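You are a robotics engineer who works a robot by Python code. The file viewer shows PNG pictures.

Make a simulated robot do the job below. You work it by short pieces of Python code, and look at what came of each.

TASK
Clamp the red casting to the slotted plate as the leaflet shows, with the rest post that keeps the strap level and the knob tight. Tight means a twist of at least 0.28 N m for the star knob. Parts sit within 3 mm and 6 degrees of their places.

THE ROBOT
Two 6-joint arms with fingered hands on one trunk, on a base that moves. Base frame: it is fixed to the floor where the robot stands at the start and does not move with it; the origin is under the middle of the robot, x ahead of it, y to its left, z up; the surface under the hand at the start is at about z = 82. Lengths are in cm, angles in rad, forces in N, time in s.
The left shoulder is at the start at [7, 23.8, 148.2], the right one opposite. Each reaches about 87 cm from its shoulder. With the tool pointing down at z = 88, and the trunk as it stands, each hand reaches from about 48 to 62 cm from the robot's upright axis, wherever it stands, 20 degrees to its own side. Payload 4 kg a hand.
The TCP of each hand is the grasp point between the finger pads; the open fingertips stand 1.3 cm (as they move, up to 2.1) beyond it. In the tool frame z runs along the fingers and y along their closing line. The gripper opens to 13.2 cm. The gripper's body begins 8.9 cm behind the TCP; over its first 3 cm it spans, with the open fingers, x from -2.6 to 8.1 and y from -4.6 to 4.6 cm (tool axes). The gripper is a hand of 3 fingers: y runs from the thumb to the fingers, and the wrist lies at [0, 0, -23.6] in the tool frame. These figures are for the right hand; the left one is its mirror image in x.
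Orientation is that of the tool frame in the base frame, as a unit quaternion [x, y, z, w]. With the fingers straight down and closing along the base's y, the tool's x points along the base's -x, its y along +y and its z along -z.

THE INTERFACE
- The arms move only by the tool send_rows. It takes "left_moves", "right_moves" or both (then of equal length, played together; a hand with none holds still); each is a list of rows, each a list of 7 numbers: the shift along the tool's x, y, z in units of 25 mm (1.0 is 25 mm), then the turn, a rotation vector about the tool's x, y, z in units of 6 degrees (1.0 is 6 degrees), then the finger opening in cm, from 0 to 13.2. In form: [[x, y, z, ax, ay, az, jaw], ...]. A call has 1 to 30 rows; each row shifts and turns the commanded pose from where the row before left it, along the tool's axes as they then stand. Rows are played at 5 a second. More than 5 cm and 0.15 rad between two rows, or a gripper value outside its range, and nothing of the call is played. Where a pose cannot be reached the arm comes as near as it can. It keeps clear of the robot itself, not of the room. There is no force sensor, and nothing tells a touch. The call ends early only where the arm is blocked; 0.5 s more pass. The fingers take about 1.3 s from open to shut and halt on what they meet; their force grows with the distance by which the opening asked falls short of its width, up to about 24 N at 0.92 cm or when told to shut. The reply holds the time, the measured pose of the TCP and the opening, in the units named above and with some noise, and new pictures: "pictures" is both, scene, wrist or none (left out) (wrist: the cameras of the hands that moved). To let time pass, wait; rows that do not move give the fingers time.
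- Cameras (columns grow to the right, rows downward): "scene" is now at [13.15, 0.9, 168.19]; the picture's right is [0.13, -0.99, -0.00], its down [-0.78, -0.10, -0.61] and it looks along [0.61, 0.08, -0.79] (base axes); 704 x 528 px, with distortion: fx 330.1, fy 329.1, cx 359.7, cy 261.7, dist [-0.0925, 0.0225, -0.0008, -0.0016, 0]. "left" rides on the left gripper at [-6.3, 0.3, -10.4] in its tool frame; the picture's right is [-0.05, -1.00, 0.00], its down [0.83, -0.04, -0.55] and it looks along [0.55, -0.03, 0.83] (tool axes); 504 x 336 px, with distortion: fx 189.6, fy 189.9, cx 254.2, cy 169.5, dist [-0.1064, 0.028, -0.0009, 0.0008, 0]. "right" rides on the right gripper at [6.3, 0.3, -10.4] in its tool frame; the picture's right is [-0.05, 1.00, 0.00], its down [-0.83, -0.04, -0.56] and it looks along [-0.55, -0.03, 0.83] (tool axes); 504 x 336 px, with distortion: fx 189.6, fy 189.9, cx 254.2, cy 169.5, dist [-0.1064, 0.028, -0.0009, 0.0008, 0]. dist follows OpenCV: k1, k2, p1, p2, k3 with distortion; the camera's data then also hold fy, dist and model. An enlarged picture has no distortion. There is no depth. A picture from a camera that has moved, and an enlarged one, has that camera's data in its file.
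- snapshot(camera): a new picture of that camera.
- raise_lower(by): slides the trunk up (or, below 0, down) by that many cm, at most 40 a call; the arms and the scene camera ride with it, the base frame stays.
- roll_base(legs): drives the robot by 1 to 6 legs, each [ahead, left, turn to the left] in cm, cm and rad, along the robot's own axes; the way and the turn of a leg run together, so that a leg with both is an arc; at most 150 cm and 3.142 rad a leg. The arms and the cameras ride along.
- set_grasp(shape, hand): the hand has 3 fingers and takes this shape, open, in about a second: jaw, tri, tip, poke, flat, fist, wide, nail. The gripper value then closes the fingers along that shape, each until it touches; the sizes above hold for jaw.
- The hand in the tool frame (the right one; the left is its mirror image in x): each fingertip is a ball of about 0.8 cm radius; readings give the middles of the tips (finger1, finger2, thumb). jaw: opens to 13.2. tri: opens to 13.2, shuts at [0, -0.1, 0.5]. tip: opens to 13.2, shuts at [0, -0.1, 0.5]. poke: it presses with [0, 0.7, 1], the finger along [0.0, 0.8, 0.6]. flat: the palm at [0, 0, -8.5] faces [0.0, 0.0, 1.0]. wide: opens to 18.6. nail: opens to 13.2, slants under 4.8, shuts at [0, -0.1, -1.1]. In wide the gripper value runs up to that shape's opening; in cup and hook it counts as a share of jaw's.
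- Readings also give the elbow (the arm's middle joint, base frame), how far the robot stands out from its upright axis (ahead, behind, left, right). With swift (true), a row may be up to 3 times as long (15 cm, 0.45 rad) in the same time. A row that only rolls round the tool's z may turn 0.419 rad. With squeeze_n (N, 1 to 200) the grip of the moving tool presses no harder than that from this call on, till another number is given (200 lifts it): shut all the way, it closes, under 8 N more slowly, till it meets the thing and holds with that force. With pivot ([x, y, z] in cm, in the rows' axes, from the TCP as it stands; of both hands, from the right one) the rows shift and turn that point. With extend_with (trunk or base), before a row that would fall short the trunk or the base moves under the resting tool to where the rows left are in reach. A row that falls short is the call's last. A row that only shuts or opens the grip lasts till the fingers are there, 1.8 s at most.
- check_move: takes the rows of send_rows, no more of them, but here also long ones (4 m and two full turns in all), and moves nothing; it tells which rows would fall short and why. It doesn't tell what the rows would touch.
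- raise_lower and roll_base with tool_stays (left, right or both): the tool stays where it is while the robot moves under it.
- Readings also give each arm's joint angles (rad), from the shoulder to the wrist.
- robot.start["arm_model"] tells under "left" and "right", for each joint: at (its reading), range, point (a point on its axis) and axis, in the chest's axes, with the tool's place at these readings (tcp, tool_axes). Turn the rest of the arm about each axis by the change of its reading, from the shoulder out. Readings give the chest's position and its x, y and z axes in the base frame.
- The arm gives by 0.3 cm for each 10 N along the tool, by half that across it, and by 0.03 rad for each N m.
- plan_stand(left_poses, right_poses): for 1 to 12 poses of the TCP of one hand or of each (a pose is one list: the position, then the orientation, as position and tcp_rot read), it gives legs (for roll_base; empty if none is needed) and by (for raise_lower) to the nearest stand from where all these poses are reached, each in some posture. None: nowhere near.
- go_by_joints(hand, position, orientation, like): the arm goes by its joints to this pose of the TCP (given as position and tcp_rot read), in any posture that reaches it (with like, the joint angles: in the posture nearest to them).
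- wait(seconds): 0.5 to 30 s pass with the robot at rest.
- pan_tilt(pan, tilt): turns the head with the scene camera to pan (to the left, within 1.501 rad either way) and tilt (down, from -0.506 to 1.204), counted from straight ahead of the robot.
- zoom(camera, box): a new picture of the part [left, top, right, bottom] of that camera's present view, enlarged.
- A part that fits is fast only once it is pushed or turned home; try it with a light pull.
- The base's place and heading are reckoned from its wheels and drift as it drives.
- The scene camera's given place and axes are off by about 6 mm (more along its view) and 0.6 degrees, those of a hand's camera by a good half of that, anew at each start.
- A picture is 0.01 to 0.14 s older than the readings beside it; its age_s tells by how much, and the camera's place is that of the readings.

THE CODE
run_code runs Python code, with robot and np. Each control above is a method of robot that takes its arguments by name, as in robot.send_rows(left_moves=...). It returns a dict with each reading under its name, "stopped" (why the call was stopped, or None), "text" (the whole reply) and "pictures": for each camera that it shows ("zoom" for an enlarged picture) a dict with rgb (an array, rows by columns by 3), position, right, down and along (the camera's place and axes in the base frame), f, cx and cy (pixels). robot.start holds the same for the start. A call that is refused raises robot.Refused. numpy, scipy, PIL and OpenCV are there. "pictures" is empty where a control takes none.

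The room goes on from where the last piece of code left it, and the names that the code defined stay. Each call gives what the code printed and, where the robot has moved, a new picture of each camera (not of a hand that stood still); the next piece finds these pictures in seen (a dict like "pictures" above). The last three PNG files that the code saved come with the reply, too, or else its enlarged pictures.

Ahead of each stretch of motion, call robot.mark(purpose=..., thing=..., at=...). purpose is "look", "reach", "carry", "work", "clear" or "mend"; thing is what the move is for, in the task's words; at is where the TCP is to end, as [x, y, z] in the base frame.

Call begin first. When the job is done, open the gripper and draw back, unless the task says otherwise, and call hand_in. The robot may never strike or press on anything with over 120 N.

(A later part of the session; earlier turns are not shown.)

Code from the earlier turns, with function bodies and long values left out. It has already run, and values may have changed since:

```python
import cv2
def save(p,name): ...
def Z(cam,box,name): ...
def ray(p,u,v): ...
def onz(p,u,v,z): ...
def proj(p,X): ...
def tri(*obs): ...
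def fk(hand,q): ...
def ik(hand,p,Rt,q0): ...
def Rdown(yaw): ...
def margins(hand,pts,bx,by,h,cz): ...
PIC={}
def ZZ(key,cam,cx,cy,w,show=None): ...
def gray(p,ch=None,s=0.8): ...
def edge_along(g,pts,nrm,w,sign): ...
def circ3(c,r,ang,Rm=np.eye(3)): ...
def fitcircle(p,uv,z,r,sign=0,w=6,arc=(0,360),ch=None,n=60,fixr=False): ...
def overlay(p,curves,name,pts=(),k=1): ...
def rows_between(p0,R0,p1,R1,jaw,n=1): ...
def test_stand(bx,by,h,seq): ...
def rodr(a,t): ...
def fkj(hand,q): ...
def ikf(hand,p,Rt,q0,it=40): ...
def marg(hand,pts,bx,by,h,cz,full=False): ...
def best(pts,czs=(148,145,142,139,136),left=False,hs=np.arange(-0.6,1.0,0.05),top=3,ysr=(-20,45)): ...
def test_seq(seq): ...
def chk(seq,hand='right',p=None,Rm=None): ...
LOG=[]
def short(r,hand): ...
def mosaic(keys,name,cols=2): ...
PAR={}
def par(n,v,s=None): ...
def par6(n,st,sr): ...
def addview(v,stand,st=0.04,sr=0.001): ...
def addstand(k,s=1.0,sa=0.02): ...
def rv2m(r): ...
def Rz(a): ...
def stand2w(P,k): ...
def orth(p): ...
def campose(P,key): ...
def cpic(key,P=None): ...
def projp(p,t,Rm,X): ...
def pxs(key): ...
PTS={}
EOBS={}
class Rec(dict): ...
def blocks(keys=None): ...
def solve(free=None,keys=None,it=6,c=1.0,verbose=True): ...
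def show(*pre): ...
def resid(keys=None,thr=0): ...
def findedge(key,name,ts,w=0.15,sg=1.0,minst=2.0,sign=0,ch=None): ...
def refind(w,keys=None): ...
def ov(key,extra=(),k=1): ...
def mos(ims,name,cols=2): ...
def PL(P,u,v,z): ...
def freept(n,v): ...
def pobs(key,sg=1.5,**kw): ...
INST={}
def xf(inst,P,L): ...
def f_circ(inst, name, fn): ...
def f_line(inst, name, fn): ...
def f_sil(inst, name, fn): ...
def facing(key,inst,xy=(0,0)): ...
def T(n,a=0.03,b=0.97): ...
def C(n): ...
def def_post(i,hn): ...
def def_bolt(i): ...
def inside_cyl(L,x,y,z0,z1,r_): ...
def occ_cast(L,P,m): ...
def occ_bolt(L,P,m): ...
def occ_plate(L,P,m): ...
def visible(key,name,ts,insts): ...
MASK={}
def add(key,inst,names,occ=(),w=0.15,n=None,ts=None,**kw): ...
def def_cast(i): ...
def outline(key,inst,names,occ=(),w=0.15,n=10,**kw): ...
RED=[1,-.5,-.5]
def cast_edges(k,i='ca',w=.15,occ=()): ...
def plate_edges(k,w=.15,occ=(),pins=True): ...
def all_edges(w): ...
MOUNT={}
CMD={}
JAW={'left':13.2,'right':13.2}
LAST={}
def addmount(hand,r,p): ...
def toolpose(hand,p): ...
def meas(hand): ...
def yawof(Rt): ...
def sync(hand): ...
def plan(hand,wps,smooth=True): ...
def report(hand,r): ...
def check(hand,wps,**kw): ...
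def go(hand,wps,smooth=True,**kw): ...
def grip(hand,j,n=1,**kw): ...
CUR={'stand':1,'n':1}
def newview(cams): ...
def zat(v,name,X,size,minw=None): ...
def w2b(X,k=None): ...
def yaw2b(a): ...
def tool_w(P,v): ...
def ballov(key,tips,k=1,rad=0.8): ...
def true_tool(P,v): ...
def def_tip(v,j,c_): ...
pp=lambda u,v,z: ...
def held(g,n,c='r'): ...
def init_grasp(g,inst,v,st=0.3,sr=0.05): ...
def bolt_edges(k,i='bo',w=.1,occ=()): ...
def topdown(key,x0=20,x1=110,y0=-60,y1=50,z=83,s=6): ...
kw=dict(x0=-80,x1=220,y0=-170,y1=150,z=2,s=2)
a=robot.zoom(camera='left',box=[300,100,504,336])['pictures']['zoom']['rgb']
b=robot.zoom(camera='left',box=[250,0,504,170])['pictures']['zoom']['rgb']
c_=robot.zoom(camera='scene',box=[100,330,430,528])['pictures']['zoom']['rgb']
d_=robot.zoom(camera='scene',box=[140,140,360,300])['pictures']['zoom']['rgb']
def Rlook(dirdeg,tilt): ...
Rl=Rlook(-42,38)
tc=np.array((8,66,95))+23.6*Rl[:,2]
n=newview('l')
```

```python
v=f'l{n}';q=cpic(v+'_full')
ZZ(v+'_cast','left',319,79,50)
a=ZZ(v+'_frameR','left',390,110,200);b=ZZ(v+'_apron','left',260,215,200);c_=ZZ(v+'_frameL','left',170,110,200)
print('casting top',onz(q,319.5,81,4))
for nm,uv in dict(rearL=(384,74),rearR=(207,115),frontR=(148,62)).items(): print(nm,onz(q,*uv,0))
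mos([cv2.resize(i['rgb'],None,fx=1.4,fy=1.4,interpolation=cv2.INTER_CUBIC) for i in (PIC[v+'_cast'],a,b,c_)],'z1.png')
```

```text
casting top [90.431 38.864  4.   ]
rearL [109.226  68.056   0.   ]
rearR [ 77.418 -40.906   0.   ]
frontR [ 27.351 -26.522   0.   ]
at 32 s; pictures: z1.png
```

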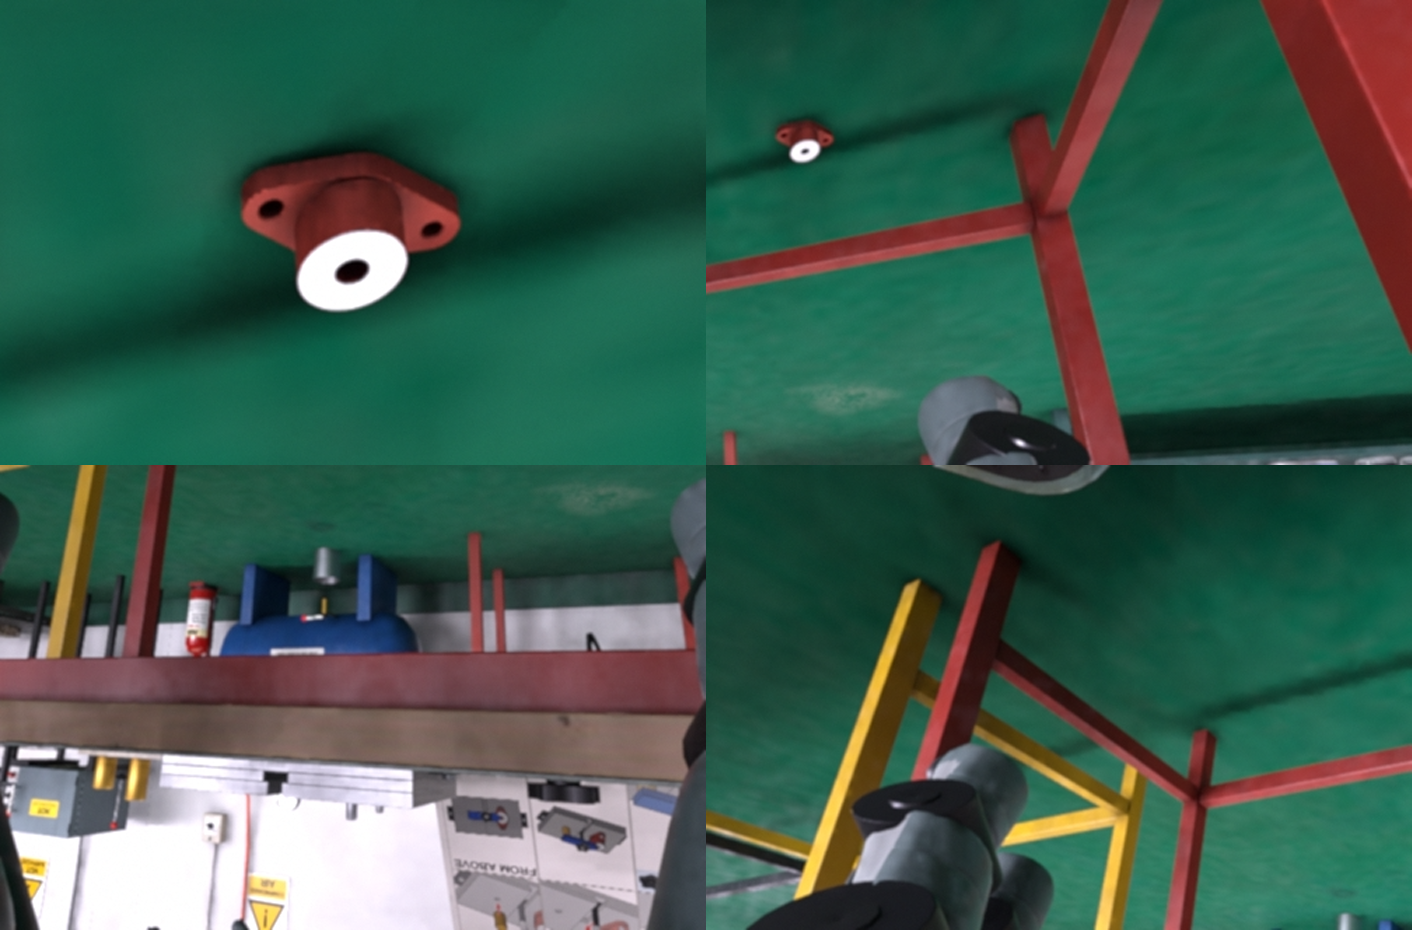

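```python
TA=-0.2616;U=np.array([np.cos(TA),np.sin(TA),0]);V=np.array([-np.sin(TA),np.cos(TA),0])
uv_=lambda X:np.array([X@U,X@V,X[2]])
def onu(q,a,b,u):
    o,d=ray(q,a,b);return uv_(o+d*(u-o@U)/(d@U))
q=cpic('l7_cast');f=1.4
print('top',uv_(onz(q,352/f,271/f,3.92)),'holeA',uv_(onz(q,271/f,208/f,1.07)),'holeB',uv_(onz(q,432/f,229/f,1.07)))
q=cpic('l7_frameR')
print('rear leg foot',[uv_(onz(q,(a-706)/f,b/f,0)) for a,b in ((1011,126),(1022,117),(1046,113))])
for u in (86,88): print('stretcher',u,[onu(q,(a-706)/f,b/f,u) for a,b in ((1028,204),(1033,232),(710,268),(710,293))])
q=cpic('l7_apron')
print('apron bottom',[onu(q,350/f,(654-465)/f,u) for u in (31,33,35)],'top edge',[onu(q,350/f,(b-465)/f,29.5) for b in (705,761)])
q=cpic('l7_frameL')
print('front right leg',[uv_(onz(q,(a-706)/f,(b-465)/f,0)) for a,b in ((985,548),(1000,541),(1020,559))],'rear right',uv_(onz(q,(1203-706)/f,(730-465)/f,0)))
q=cpic('s1_full');print('edge',[uv_(onz(q,a,b,82.3)) for a,b in ((102,345),(300,447),(574,306))])
q=cpic('s6_full');print('edge',[uv_(onz(q,a,b,82.3)) for a,b in ((89,357),(400,387),(510,212))],'front left leg',uv_(onz(q,218,411,0)))
ZZ('l7_slot','left',239,241,50,'z1.png');ZZ('l7_plate','left',245,241,110,'z2.png');ZZ('l7_posts','left',195,238,50)
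print(LAST['r']['text'])
```

```text
top [77.797 60.899  3.92 ] holeA [75.991 57.993  1.07 ] holeB [79.784 64.189  1.07 ]
rear leg foot [array([89.189, 91.86 ,  0.   ]), array([87.79 , 93.111,  0.   ]), array([88.311, 96.366,  0.   ])]
stretcher 86 [array([86.   , 90.732, 17.513]), array([86.   , 90.537, 22.447]), array([86.   , 42.664, 16.664]), array([86.   , 42.525, 21.869])]
stretcher 88 [array([88.   , 91.31 , 16.148]), array([88.   , 91.112, 21.188]), array([88.   , 42.205, 15.28 ]), array([88.   , 42.062, 20.598])]
apron bottom [array([31.   , 47.899, 75.092]), array([33.   , 47.045, 74.792]), array([35.   , 46.191, 74.493])] top edge [array([29.5  , 48.629, 78.418]), array([29.5  , 48.722, 81.641])]
front right leg [array([ 32.735, -21.096,   0.   ]), array([ 32.828, -17.685,   0.   ]), array([ 36.319, -17.709,   0.   ])] rear right [ 85.3   -19.596   0.   ]
edge [array([30.027, 99.188, 82.3  ]), array([30.181, 34.815, 82.3  ]), array([ 95.192, -24.742,  82.3  ])]
edge [array([31.547, 98.525, 82.3  ]), array([29.991, 14.035, 82.3  ]), array([ 93.989, -27.196,  82.3  ])] front left leg [34.951 92.427  0.   ]
clock: 31.8
left_position: [18.84, 56.38, 76.29]
left_tcp_rot: [0.883, -0.34, 0.302, 0.116]
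left_grip_width: 13.19
left_shape: jaw
left_fingertips: [[-1.24, 7.38, 0.43], [1.17, 7.36, 0.47], [-0.04, -7.47, 0.4]]
left_joint angles: [-0.021, 0.22, 0.0, 0.911, 1.091, -0.995, 2.773]
left_elbow: [-9.04, 50.15, 116.96]
right_position: [63.13, 1.65, 102.12]
right_tcp_rot: [0.499, 0.866, 0.0, 0.001]
right_grip_width: 7.9
right_shape: jaw
right_fingertips: [[1.21, 4.79, 0.5], [-1.1, 4.73, 0.47], [0.0, -4.91, 0.44]]
right_joint angles: [0.171, 0.705, 0.0, 1.496, 0.693, -1.682, -0.028]
right_elbow: [34.31, -11.52, 124.61]
left joints allow a turn about the tool's z of: [5.76, -0.175]
trunk travel left (down, up): [-92.7, 1.3]
robot x, y, heading: [-1.16, 18.93, 0.546]
stands out: [53.1, 27.0, 41.8, 53.4]
chest position: [-0.79, 19.15, 148.11]
chest axes: [[0.855, 0.5187, -0.0017], [-0.5187, 0.855, 0.0006], [0.0018, 0.0004, 1.0]]
head pan, tilt: [-0.749, 0.948]
at 32 s; pictures: z1.png, z2.png
```

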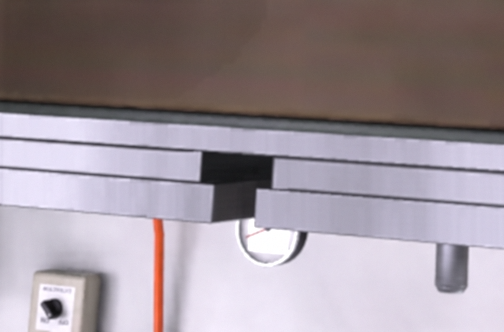

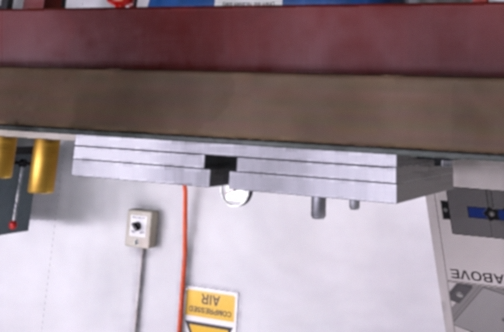

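```python
q=cpic('s50_full');print('pallet',[onz(q,a,b,0)[:2] for a,b in ((30,328),(155,272),(200,235))])
tw=lambda u,v:u*U+v*V
th=np.radians(35);hF=TA+th
for bu in (3,5):
  for cz in (55.6,58):
    Fp=tw(bu,70.7);m,qq=marg('right',[(90.9,38.7,3),(90.9,38.7,9),(83,40,10)],Fp[0]+.4,Fp[1]+.1,hF,cz,True);print(bu,cz,Fp,hF,m,'\n',qq)
bx,by,bh=LAST['r']['robot x, y, heading']
def c2w(p): 
    ch=np.array(LAST['r']['chest position']);return ch+Rz(LAST['r']['robot x, y, heading'][2])@np.array(p,float)
check('left',[(c2w((46,38,-42)),np.degrees(bh)+15,13.2,3.5,0.13)])
print(PIC['s6_full']['position'],Rz(-bh)@(PIC['s6_full']['position']-np.array(LAST['r']['chest position'])))
```

```text
pallet [array([-47.607, 231.212]), array([ 24.304, 208.303]), array([ 62.492, 212.575])]
3 55.6 [21.183 67.519  0.   ] 0.3492652381980153 [0.161 0.43  0.288] 
 [[ 0.72   0.467  0.     0.561  0.354 -1.353 -1.972]
 [ 0.639  0.52   0.     0.867  0.41  -1.577 -1.898]
 [ 0.286  0.615  0.     1.4    0.594 -1.719 -1.67 ]]
3 58 [21.183 67.519  0.   ] 0.3492652381980153 [-0.212  0.37   0.345] 
 [[ 0.891  0.442  0.     0.188  0.299 -1.146 -2.05 ]
 [ 0.657  0.5    0.     0.77   0.39  -1.499 -1.923]
 [ 0.283  0.585  0.     1.341  0.562 -1.662 -1.697]]
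5 55.6 [23.115 67.001  0.   ] 0.3492652381980153 [0.389 0.381 0.279] 
 [[ 0.579  0.48   0.     0.789  0.401 -1.438 -1.906]
 [ 0.538  0.536  0.     1.023  0.454 -1.626 -1.84 ]
 [ 0.216  0.633  0.     1.496  0.625 -1.728 -1.616]]
5 58 [23.115 67.001  0.   ] 0.3492652381980153 [0.248 0.451 0.333] 
 [[ 0.623  0.457  0.     0.648  0.377 -1.342 -1.941]
 [ 0.546  0.514  0.     0.943  0.433 -1.556 -1.864]
 [ 0.211  0.6    0.     1.439  0.589 -1.674 -1.646]]
14 rows: every row is in reach
[ 11.08  20.27 167.88] [10.726 -5.207 19.77 ]
at 32 s; pictures: scene
```

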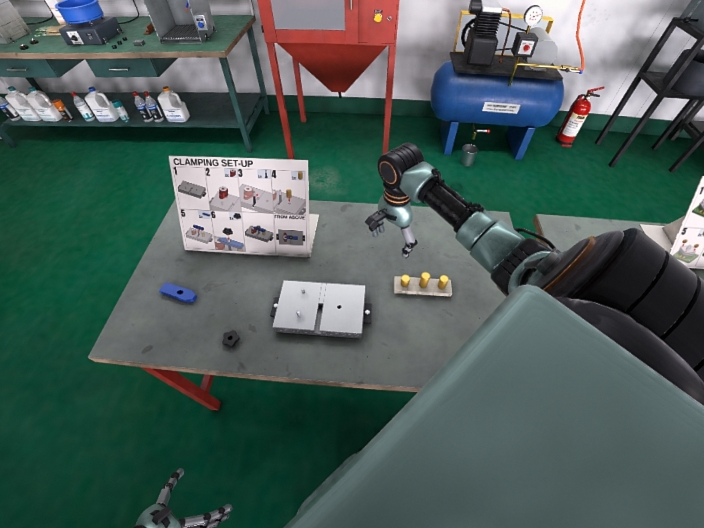

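```python
robot.mark(purpose='mend',thing='red casting',at=[90.9,38.7,3.2])
r=go('left',[(c2w((46,38,-42)),np.degrees(bh)+15,13.2,3.5,0.13)],pictures='none')
def leg_to(x,y,h):
    bx,by,bh=LAST['r']['robot x, y, heading'];dh=h-bh;d=Rz(-(bh+dh/2))@np.array([x-bx,y-by,0]);s=1 if abs(dh)<1e-6 else (dh/2)/np.sin(dh/2)
    return [float(d[0]*s),float(d[1]*s),float(dh)]
def drive(x,y,h,**kw):
    lg=leg_to(x,y,h);print('leg',np.array(lg));r=robot.roll_base(legs=[lg],**kw);LOG.append(r);LAST['r']=r
    print('stopped',r['stopped'],'base',r['robot x, y, heading'],'chest',r['chest position'],'R',r['right_position'],r['right_grip_width'],'L',r['left_position'],r['left_grip_width']);return r
G=tw(-48,70.7);r=drive(G[0],G[1],hF)
print('right uv',uv_(np.array(r['right_position'])),'left uv',uv_(np.array(r['left_position'])),'elbow',uv_(np.array(r['right_elbow'])))
```

```text
t 35.2 stopped None | meas [ 18.775  75.681 106.019] yaw 45.97 tilt [-0.141  0.118] | meas-cmd [-0.014  0.17  -0.091] [ 0.118  0.142 -0.314] 
   read [18.84, 75.53, 106.0] grip 13.19 tips [[-1.24, 7.38, 0.43], [1.17, 7.36, 0.47], [-0.04, -7.47, 0.4]] q [0.202, 0.504, 0.0, 1.747, 0.527, -1.925, 1.918] chest [-0.77, 19.22, 148.11]
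leg [ 2.474 67.453 -0.197]
stopped None base [-28.91, 81.62, 0.368] chest [-28.44, 81.8, 148.15] R [31.03, 52.68, 102.15] 7.9 L [0.97, 133.6, 105.95] 13.19
right uv [ 16.35   58.913 102.15 ] left uv [-33.615 129.305 105.95 ] elbow [-11.429  43.577 124.76 ]
at 39 s; pictures: scene, right, left
```

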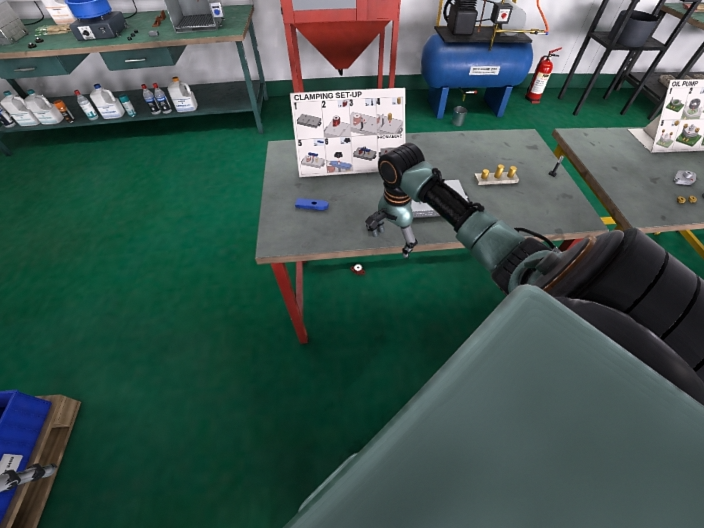

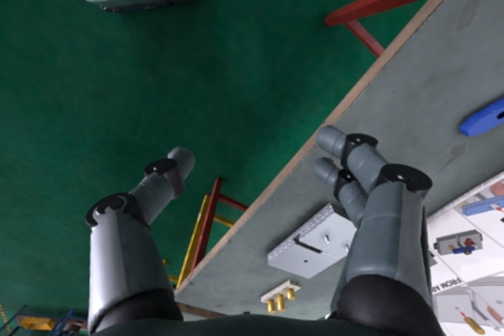

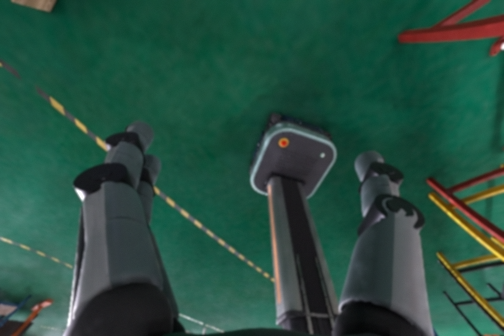

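```python
addstand(3,2.0,0.03);CUR['stand']=3;n=newview('rs');q=cpic(f's{n}_full')
e=[uv_(onz(q,a,b,82.3)) for a,b in ((256,259),(360,250),(608,229))];print('edge',e,'casting',uv_(onz(q,358,267,3.9)))
q=cpic(f'r{n}_full');print([uv_(onz(q,a,b,82.3)) for a,b in ((177,296),(300,165),(440,5))])
assert min(x[0] for x in e)>27.5
for by_ in (-40,-40,-12.3):
    r=robot.raise_lower(by=by_);LOG.append(r);LAST['r']=r;print(r['stopped'],r['chest position'],r['right_position'],r['left_position'],r['trunk travel left (down, up)'])
    if r['stopped']: break
```

```text
edge [array([30.699, 98.741, 82.3  ]), array([30.236, 65.212, 82.3  ]), array([ 29.032, -25.564,  82.3  ])] casting [78.234 59.932  3.9  ]
[array([ 28.693, -19.492,  82.3  ]), array([30.456, 52.378, 82.3  ]), array([30.785, 81.413, 82.3  ])]
None [-28.72, 81.61, 108.1] [31.22, 52.7, 62.21] [0.86, 133.46, 66.19] [-52.7, 41.3]
None [-28.71, 81.59, 68.39] [31.08, 52.74, 22.18] [0.87, 133.42, 26.17] [-12.7, 81.3]
None [-28.76, 81.55, 55.82] [30.93, 52.73, 9.89] [0.89, 133.45, 13.83] [-0.4, 93.6]
at 52 s; pictures: scene, right, left
```

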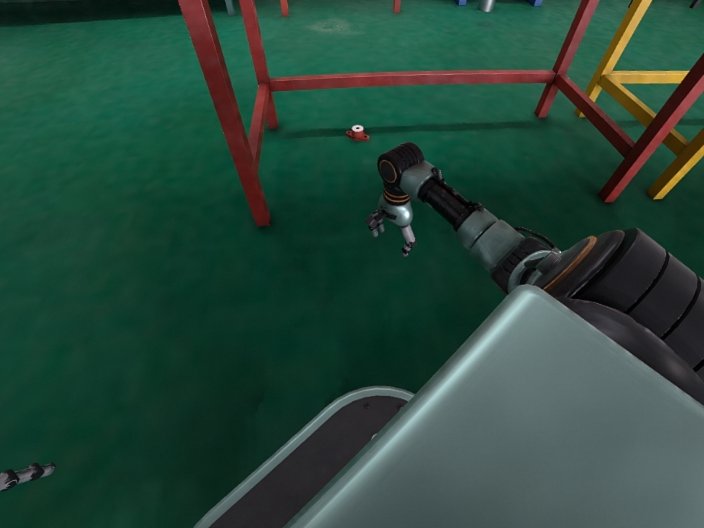

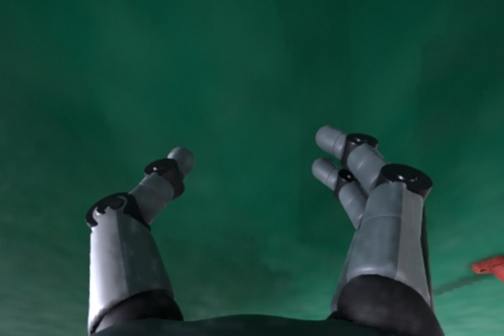

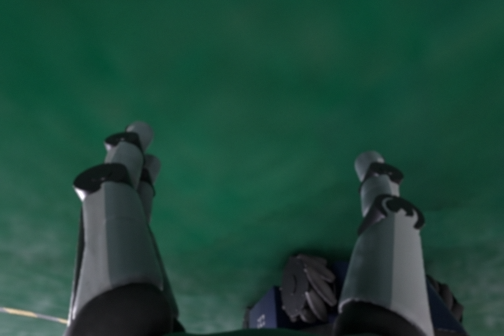

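```python
n=newview('s');v=f's{n}';q=cpic(v+'_full');print(q['position'])
ZZ(v+'_cast','scene',358,133,50,'z1.png');ZZ(v+'_frame','scene',300,105,140,'z2.png')
print('casting',uv_(onz(q,358,128,3.9)),onz(q,358,128,3.9),'front left leg',[uv_(onz(q,a,b,0)) for a,b in ((256,227),(269,225))])
```

```text
[-15.164  80.424  74.559]
casting [78.386 59.695  3.9  ] [91.158 37.391  3.9  ] front left leg [array([35.084, 96.381,  0.   ]), array([35.398, 92.436,  0.   ])]
at 52 s; pictures: z1.png, z2.png
```

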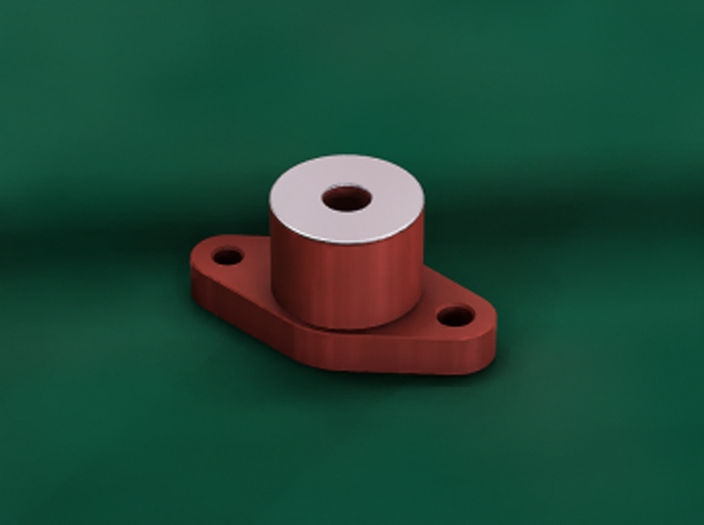

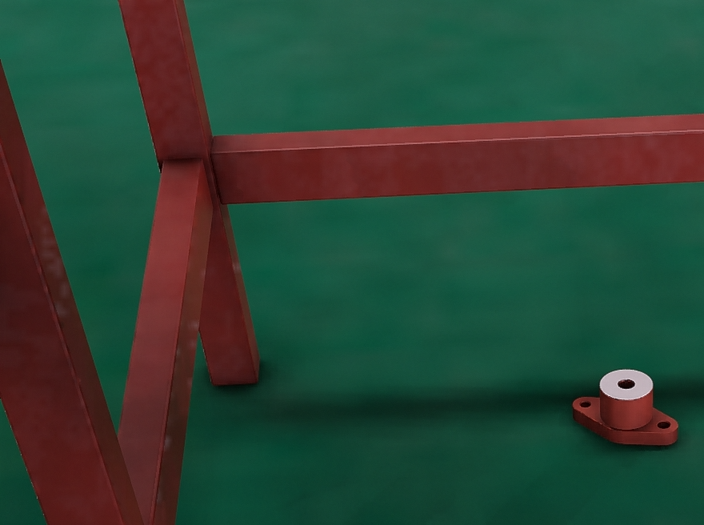

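```python
q=cpic(v+'_frame');leg=uv_(onz(q,213,385,0));print('rear leg',leg,[onu(q,600,b,leg[0]+.3) for b in (133,190)])
Fp=tw(4.3,69.7);r=drive(Fp[0],Fp[1],hF+0.01)
print('base uv',uv_(np.r_[r['robot x, y, heading'][:2],0]),'right uv',uv_(np.array(r['right_position'])))
```

```text
rear leg [88.72  94.916  0.   ] [array([89.02 , 60.589, 18.91 ]), array([89.02 , 60.658, 14.521])]
leg [ 42.277 -32.581  -0.009]
stopped None base [22.97, 65.82, 0.341] chest [22.89, 65.64, 55.86] R [82.13, 35.55, 9.91] 7.9 L [53.68, 116.87, 13.82] 13.19
base uv [ 5.166 69.521  0.   ] right uv [70.142 55.581  9.91 ]
at 55 s; pictures: scene, right, left
```

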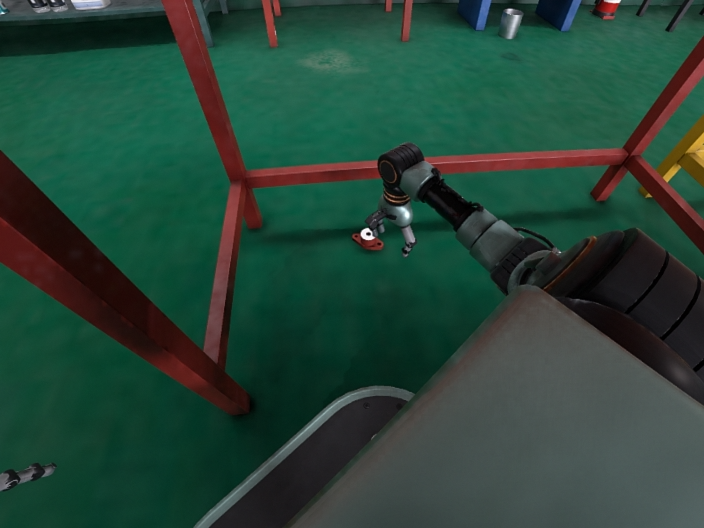

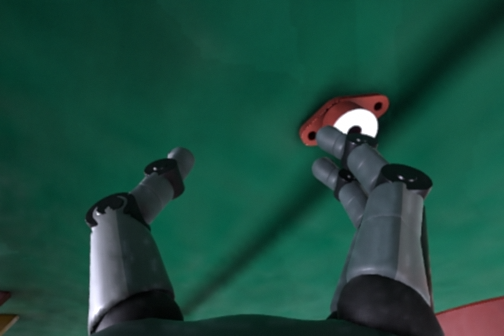

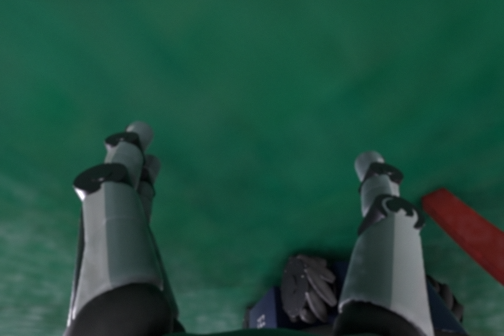

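```python
addstand(4,0,0);CUR['stand']=4;n=newview('rs');print(n)   # floor work uses its own frame
q=cpic(f'r{n}_full');A_=onz(q,311.5,135,1.07);B_=onz(q,378,106,1.07);print(A_,B_,np.linalg.norm(A_-B_))
c0=B_+(A_-B_)*3.83/7.25
par('cf.x',c0[0],1);par('cf.y',c0[1],1);par('cf.z',0,0.3);par('cf.a',np.arctan2(*(A_-B_)[1::-1]),.2)
INST['cf']=lambda P:(Rz(P['cf.a']),np.array([P['cf.x'],P['cf.y'],P['cf.z']]));def_cast('cf');show('cf')
sync('right');cp,cR=CMD['right'];print(cp,yawof(cR))
psi=np.degrees(PAR['cf.a'])+180
wp=[(np.r_[c0[:2],8.6],psi,7.0,2,0.13)];check('right',wp+[(np.r_[c0[:2],2.8],psi,7,2)]);print(psi,uv_(c0))
robot.mark(purpose='mend',thing='red casting',at=[float(c0[0]),float(c0[1]),3.0])
r=go('right',wp)
n=newview('rs')
k=zat(f'r{n}','cast',xf('cf',PAR,[0,0,2]),4.5);k2=zat(f's{n}','cast',xf('cf',PAR,[0,0,2]),6)
ce=['cf:'+x for x in ('top','bore','hs','hl','est','elt')]
mos([ov(k,ce,1.4),ov(k2,ce)],'z1.png')
```

```text
10
[88.684 35.189  1.07 ] [94.196 40.253  1.07 ] 7.485230406501101
cf.x=91.28(0) cf.y=37.58(0) cf.z=0(0) cf.a=-2.398(0)
[82.044 35.467  9.982] -71.61088517862338
19 rows: every row is in reach
42.57549164198352 [78.46  59.907  1.07 ]
t 59.6 stopped None | meas [91.311 37.831  8.291] yaw 42.71 tilt [0.148 0.035] | meas-cmd [ 0.027  0.253 -0.309] [ 0.035 -0.148  0.139] 
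   read [91.4, 37.72, 8.32] grip 6.95 tips [[1.27, 4.37, 0.48], [-1.13, 4.27, 0.55], [-0.01, -4.42, 0.46]] q [0.586, 0.501, 0.0, 0.951, 0.414, -1.59, -2.258] chest [22.93, 65.66, 55.86]
at 60 s; pictures: scene, right, z1.png
```

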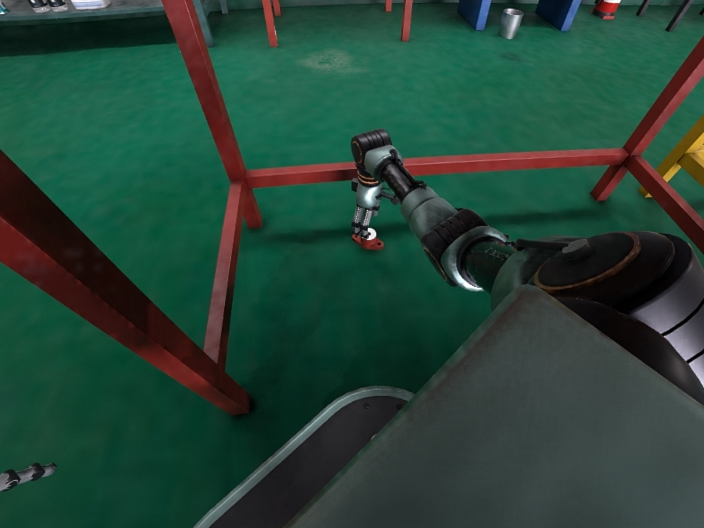

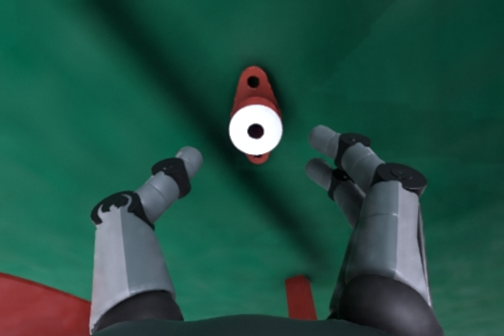

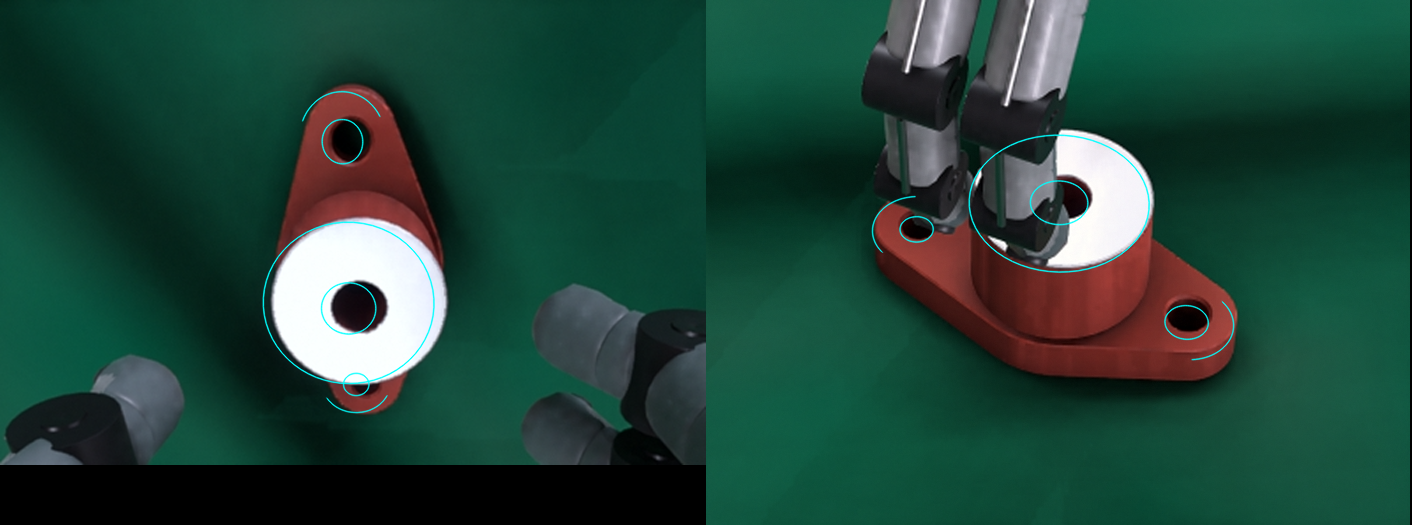

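```python
pobs('r11_cast',sg=3,**{'cf.top':(359/1.4,307/1.4),'cf.hl':(350/1.4,139/1.4)});pobs('s11_cast',sg=3,**{'cf.hl':(1189-706,317)})
PTS['cf.top']=lambda P:xf('cf',P,[0,0,P['ca.h']]);PTS['cf.hl']=lambda P:xf('cf',P,[P['C.dl'],0,P['C.hf']])
kf=lambda k:k.split('_')[0] in ('r11','s11')
solve(lambda n:n.startswith(('cf','vr11','vs11')),kf,c=5)
MASK['s11_cast']=[[(150,0),(390,0),(365,270),(280,270),(150,215)]]
cast_edges('r11_cast','cf',w=.1);cast_edges('s11_cast','cf',w=.12)
solve(lambda n:n.startswith(('cf','vr11','vs11','C.dl','C.rl')),kf);cast_edges('r11_cast','cf',w=.06);cast_edges('s11_cast','cf',w=.08)
solve(lambda n:n.startswith(('cf','vr11','vs11','C.dl','C.rl')),kf);show('cf','C.dl','C.rl','vr11','vs11')
Rt,tp=true_tool(PAR,'r11');print('top in tool',(xf('cf',PAR,[0,0,PAR['ca.h']])-tp)@Rt,'yaw',yawof(Rt),np.degrees(PAR['cf.a'])+180)
# creep check of the first grip
out=[]
for g,nn,key in (('Ha',3,'r3_cast'),('Hb',4,'r4_held')):
    for c_ in ('x','y','z','a','rx','ry'): par(f'{g}.{c_}',PAR['H.'+c_],0.3 if c_ in 'xyz' else .05)
    h=held(g,nn);def_cast(h);PIC[key+'x']=PIC[key]
    for w in (.1,.05):
        add(key+'x',h,'top bore hs',w=w,n=40);outline(key+'x',h,'est esb fspt fsmt fspb fsmb',w=w,ch=RED)
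        solve(lambda n:n.startswith(g+'.'),lambda k:k==key+'x',verbose=False)
    show(g+'.');out.append(ov(key+'x',k=1.4))
    for kk in [kk for kk in EOBS if kk[0]==key+'x']: EOBS.pop(kk)
mos(out+[ov('r11_cast',k=1.4),ov('s11_cast')],'z1.png')
```

```text
solve: params 16 cost 0.6 iters 3 step 0.0001
solve: params 18 cost 85.1 iters 6 step 0.0011
solve: params 18 cost 75.8 iters 4 step 0.0005
cf.x=90.97(0.041) cf.y=37.66(0.04) cf.z=0.377(0.043) cf.a=-2.383(0.0018)
C.dl=3.402(0.0093)
C.rl=0.5209(0.0056)
vr11.t0=-0.0129(0.038) vr11.r0=-0.0002(0.0009) vr11.t1=0.0054(0.037) vr11.r1=-0.0002(0.0009) vr11.t2=-0.002(0.038) vr11.r2=-0.0002(0.0009)
vs11.t0=-0.003(0.037) vs11.r0=-0.001(0.0005) vs11.t1=0.0168(0.037) vs11.r1=-0.0002(0.0005) vs11.t2=0.002(0.039) vs11.r2=0.0001(0.0009)
top in tool [0.382 0.122 4.014] yaw 42.71696235246661 43.44191262474314
Ha.x=0.0386(0.0096) Ha.y=0.0756(0.014) Ha.z=2.93(0.019) Ha.a=0.0056(0.0037) Ha.rx=0.014(0.004) Ha.ry=0.003(0.0039)
Hb.x=0.0161(0.0068) Hb.y=0.0749(0.0097) Hb.z=2.903(0.014) Hb.a=0.0003(0.0027) Hb.rx=0.017(0.0028) Hb.ry=-0.006(0.0028)
at 60 s; pictures: z1.png
```

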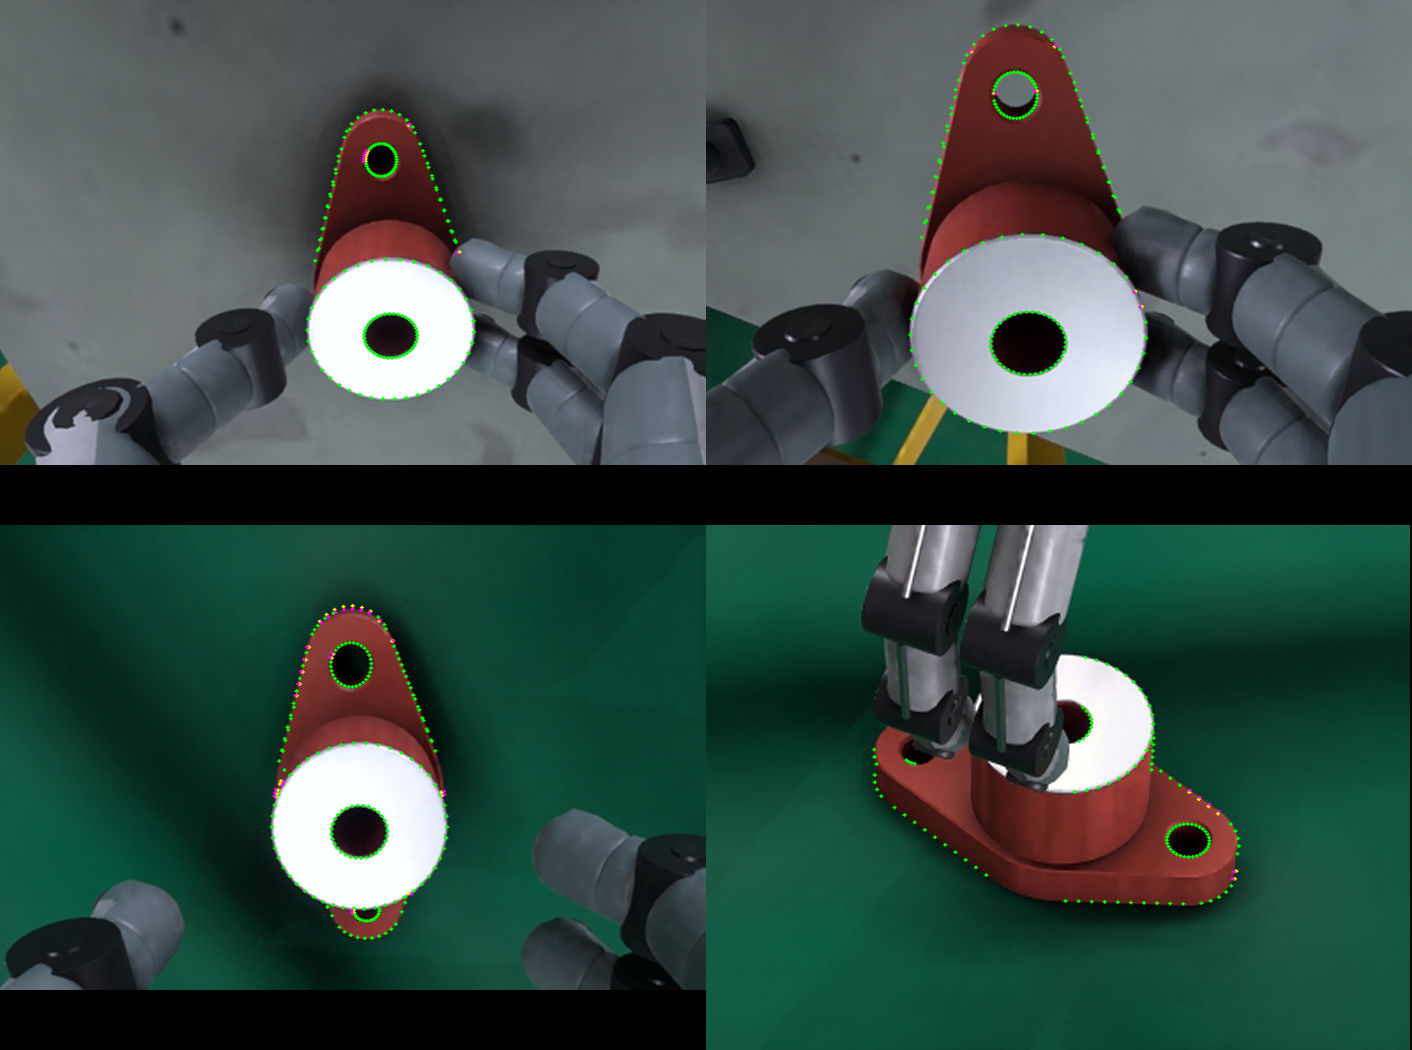

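```python
cp,cR=CMD['right']
tg=cp+Rt@np.array([0.382,0.122-0.1,4.014+0.95]);cR2=Rz(np.radians(0.7))@cR;print(tg)
robot.mark(purpose='mend',thing='red casting',at=[float(x) for x in tg])
r=go('right',[(tg+[0,0,2.5],cR2,6.6,1.5),(tg+[0,0,0.6],cR2,6.0,1.0),(tg,cR2,5.4,1)],pictures='none')
r=robot.send_rows(right_moves=[[0,0,0,0,0,0,4.4],[0,0,0,0,0,0,3.5],[0,0,0,0,0,0,3.5]],pictures='none');JAW['right']=3.5;report('right',r)
def fit_grasp(g,n,key,dfn,edges,c='r',ws=(.15,.08,.05),init=None):
    if init:
        for c_ in ('x','y','z','a','rx','ry'): par(f'{g}.{c_}',init[c_],0.3 if c_ in 'xyz' else .05)
    h=held(g,n,c);dfn(h)
    for w in ws:
        edges(key,h,w);solve(lambda m:m.startswith(g+'.'),lambda k:k==key,verbose=False)
    show(g+'.');return h
def held_cast_edges(key,h,w):
    add(key,h,'top bore hl',w=w,n=40);outline(key,h,'elt elb flpt flmt flpb flmb',w=w,ch=RED)
G0=lambda g:{c_:PAR[f'{g}.{c_}'] for c_ in ('x','y','z','a','rx','ry')}
n=newview('r');Rt,tp=true_tool(PAR,f'r{n}');k=zat(f'r{n}','held',tp+Rt@np.array([0.5,0,1.5]),4.2)
fit_grasp('Hc',n,k,def_cast,held_cast_edges,init=dict(x=0,y=.1,z=2.95,a=np.pi,rx=0,ry=0));mos([ov(k,k=1.4)],'z1.png')
```

```text
[91.003 37.337  3.635]
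t 61.1 stopped None | meas [91.107 37.512  3.461] yaw 43.27 tilt [0.157 0.085] | meas-cmd [ 0.104  0.175 -0.174] [ 0.085 -0.157 -0.002] 
   read [91.21, 37.45, 3.39] grip 5.11 tips [[1.2, 3.42, 0.48], [-1.18, 3.44, 0.48], [0.04, -3.4, 0.38]] q [0.614, 0.466, 0.0, 0.761, 0.38, -1.433, -2.318] chest [22.93, 65.66, 55.86]
t 62.6 stopped None | meas [91.099 37.51   3.476] yaw 43.27 tilt [0.146 0.1  ] | meas-cmd [ 0.096  0.172 -0.159] [ 0.1   -0.146 -0.01 ] 
   read [91.2, 37.45, 3.4] grip 3.84 tips [[1.25, 2.68, 0.48], [-1.2, 2.74, 0.58], [-0.02, -2.62, 0.49]] q [0.614, 0.466, 0.0, 0.763, 0.38, -1.433, -2.316] chest [22.93, 65.66, 55.86]
Hc.x=0.0811(0.01) Hc.y=0.1815(0.012) Hc.z=3.007(0.017) Hc.a=3.144(0.0037) Hc.rx=-0.0024(0.0036) Hc.ry=0.0017(0.0035)
at 63 s; pictures: scene, right, z1.png
```

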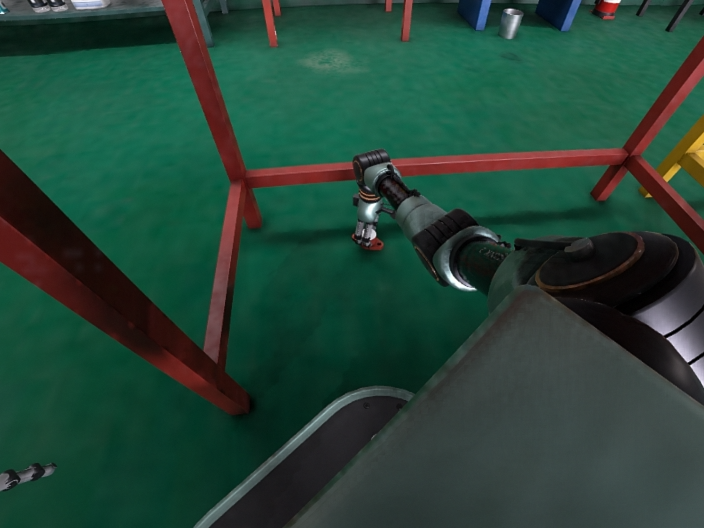

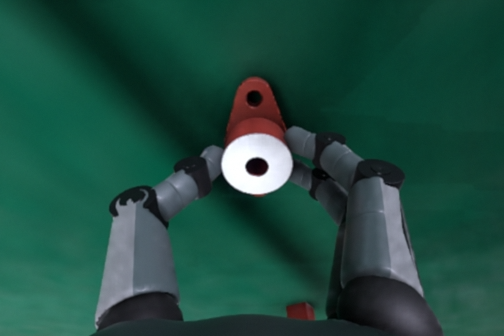

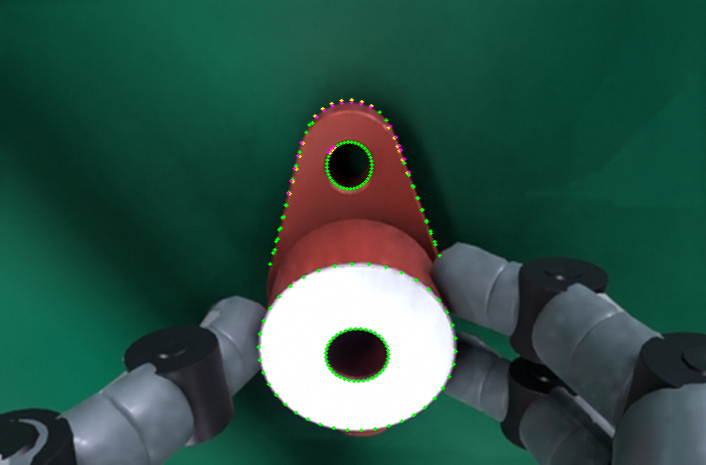

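```python
cp,cR=CMD['right']
robot.mark(purpose='mend',thing='red casting',at=[float(x) for x in cp+[0,0,6]-5*U])
r=go('right',[(cp+[0,0,0.8],cR,3.5,0.8),(cp+[0,0,3],cR,3.5,1.2),(cp+[0,0,6]-5*U,cR,3.5,1.6)])
def grasp_check(g,g0):
    n=newview('r');Rt,tp=true_tool(PAR,f'r{n}');k=zat(f'r{n}','held',tp+Rt@np.array([0.5,0,1.5]),4.2)
    fit_grasp(g,n,k,def_cast,held_cast_edges,init=G0(g0));mos([ov(k,k=1.4)],'z1.png');return n
grasp_check('Hd','Hc')
```

```text
t 64.5 stopped None | meas [86.297 38.764  9.318] yaw 43.16 tilt [0.201 0.012] | meas-cmd [ 0.124  0.134 -0.317] [ 0.012 -0.201 -0.116] 
   read [86.41, 38.86, 9.38] grip 3.76 tips [[1.25, 2.68, 0.48], [-1.2, 2.74, 0.58], [-0.02, -2.72, 0.38]] q [0.368, 0.552, 0.0, 1.302, 0.517, -1.7, -2.124] chest [22.93, 65.65, 55.86]
Hd.x=0.0802(0.011) Hd.y=0.1605(0.012) Hd.z=3.104(0.017) Hd.a=3.147(0.0038) Hd.rx=-0.0056(0.0036) Hd.ry=0.0015(0.0035)
at 64 s; pictures: scene, right, z1.png
```

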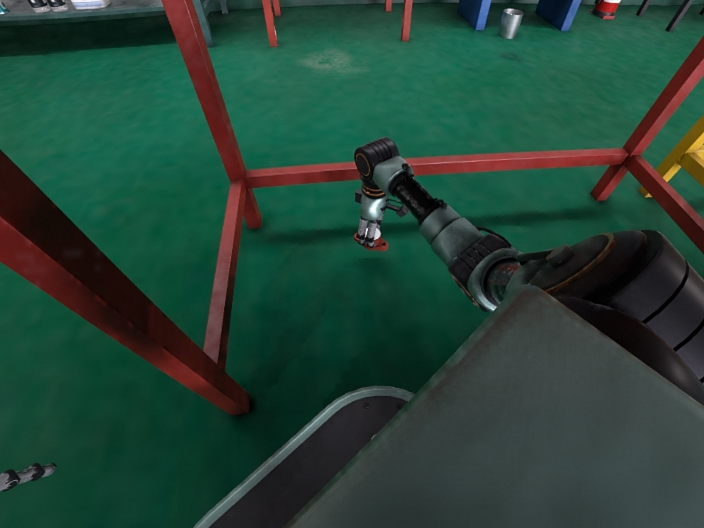

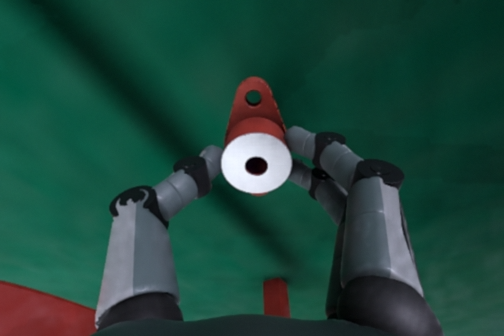

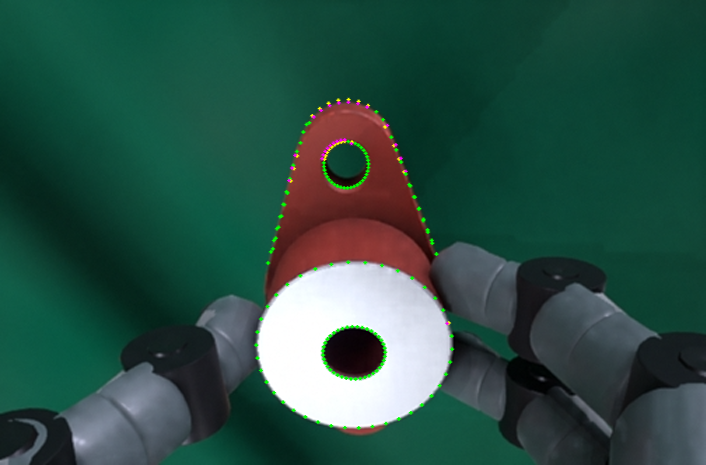

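```python
G=tw(-51,69.5);robot.mark(purpose='mend',thing='red casting',at=[32.0,53.3,9.4])
r=drive(G[0],G[1],r['robot x, y, heading'][2])
print('right uv',uv_(np.array(r['right_position'])),r['right_fingertips'])
addstand(5,2,0.03);CUR['stand']=5
if r['right_grip_width']>3: grasp_check('He','Hd')
```

```text
leg [-46.288  31.807   0.   ]
stopped None base [-31.39, 79.87, 0.332] chest [-31.37, 79.76, 55.81] R [31.8, 52.53, 9.39] 3.76 L [-0.33, 130.81, 13.66] 13.19
right uv [17.132 58.967  9.39 ] [[1.25, 2.68, 0.48], [-1.2, 2.74, 0.58], [-0.02, -2.72, 0.38]]
He.x=0.0992(0.01) He.y=0.1553(0.012) He.z=3.085(0.017) He.a=3.144(0.0037) He.rx=-0.0034(0.0035) He.ry=0.0022(0.0035)
at 68 s; pictures: scene, right, left, z1.png
```

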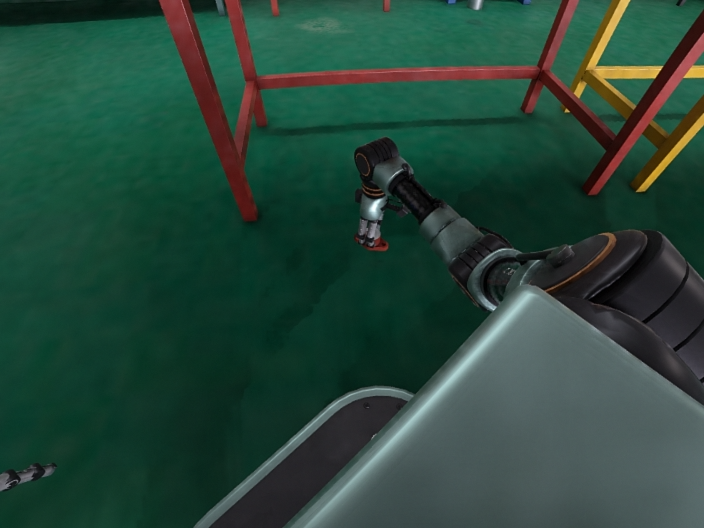

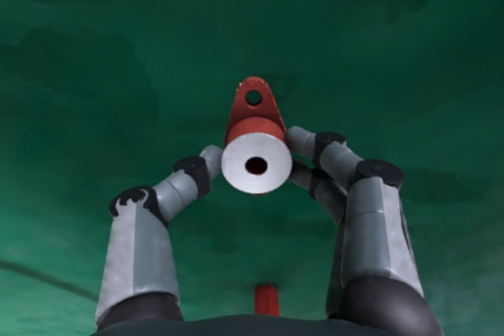

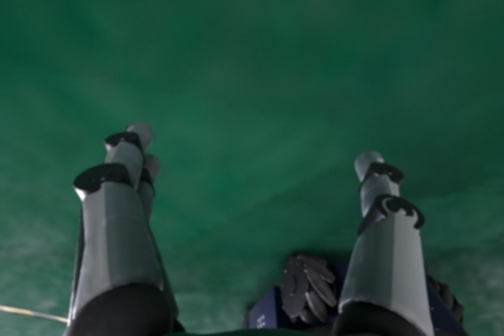

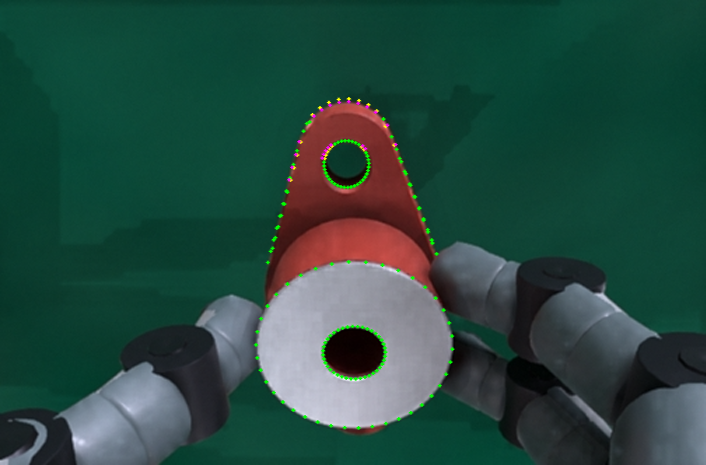

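```python
n=newview('s');q=cpic(f's{n}_full');lg=[uv_(onz(q,a,b,0)) for a,b in ((245,221),(257,220))];print(lg)
assert lg[0][0]>33
robot.mark(purpose='mend',thing='red casting',at=[31.8,52.5,101.7])
for by_ in (30,31,31.3):
    r=robot.raise_lower(by=by_);LOG.append(r);LAST['r']=r;print(r['stopped'],r['chest position'],r['right_position'],r['right_grip_width'],r['trunk travel left (down, up)'])
    if r['stopped'] or r['right_grip_width']<3.6: break
grasp_check('Hf','He')
```

```text
[array([36.684, 95.053,  0.   ]), array([36.51 , 91.338,  0.   ])]
None [-31.15, 79.81, 85.54] [31.93, 52.54, 39.38] 3.76 [-30.4, 63.6]
None [-31.16, 79.84, 116.72] [31.89, 52.61, 70.41] 3.72 [-61.4, 32.6]
None [-31.15, 79.9, 148.02] [32.03, 52.5, 101.51] 3.72 [-92.7, 1.3]
Hf.x=0.0823(0.01) Hf.y=0.1599(0.013) Hf.z=3.14(0.017) Hf.a=3.147(0.0038) Hf.rx=-0.0004(0.0037) Hf.ry=0.0053(0.0034)
at 81 s; pictures: scene, right, left, z1.png
```

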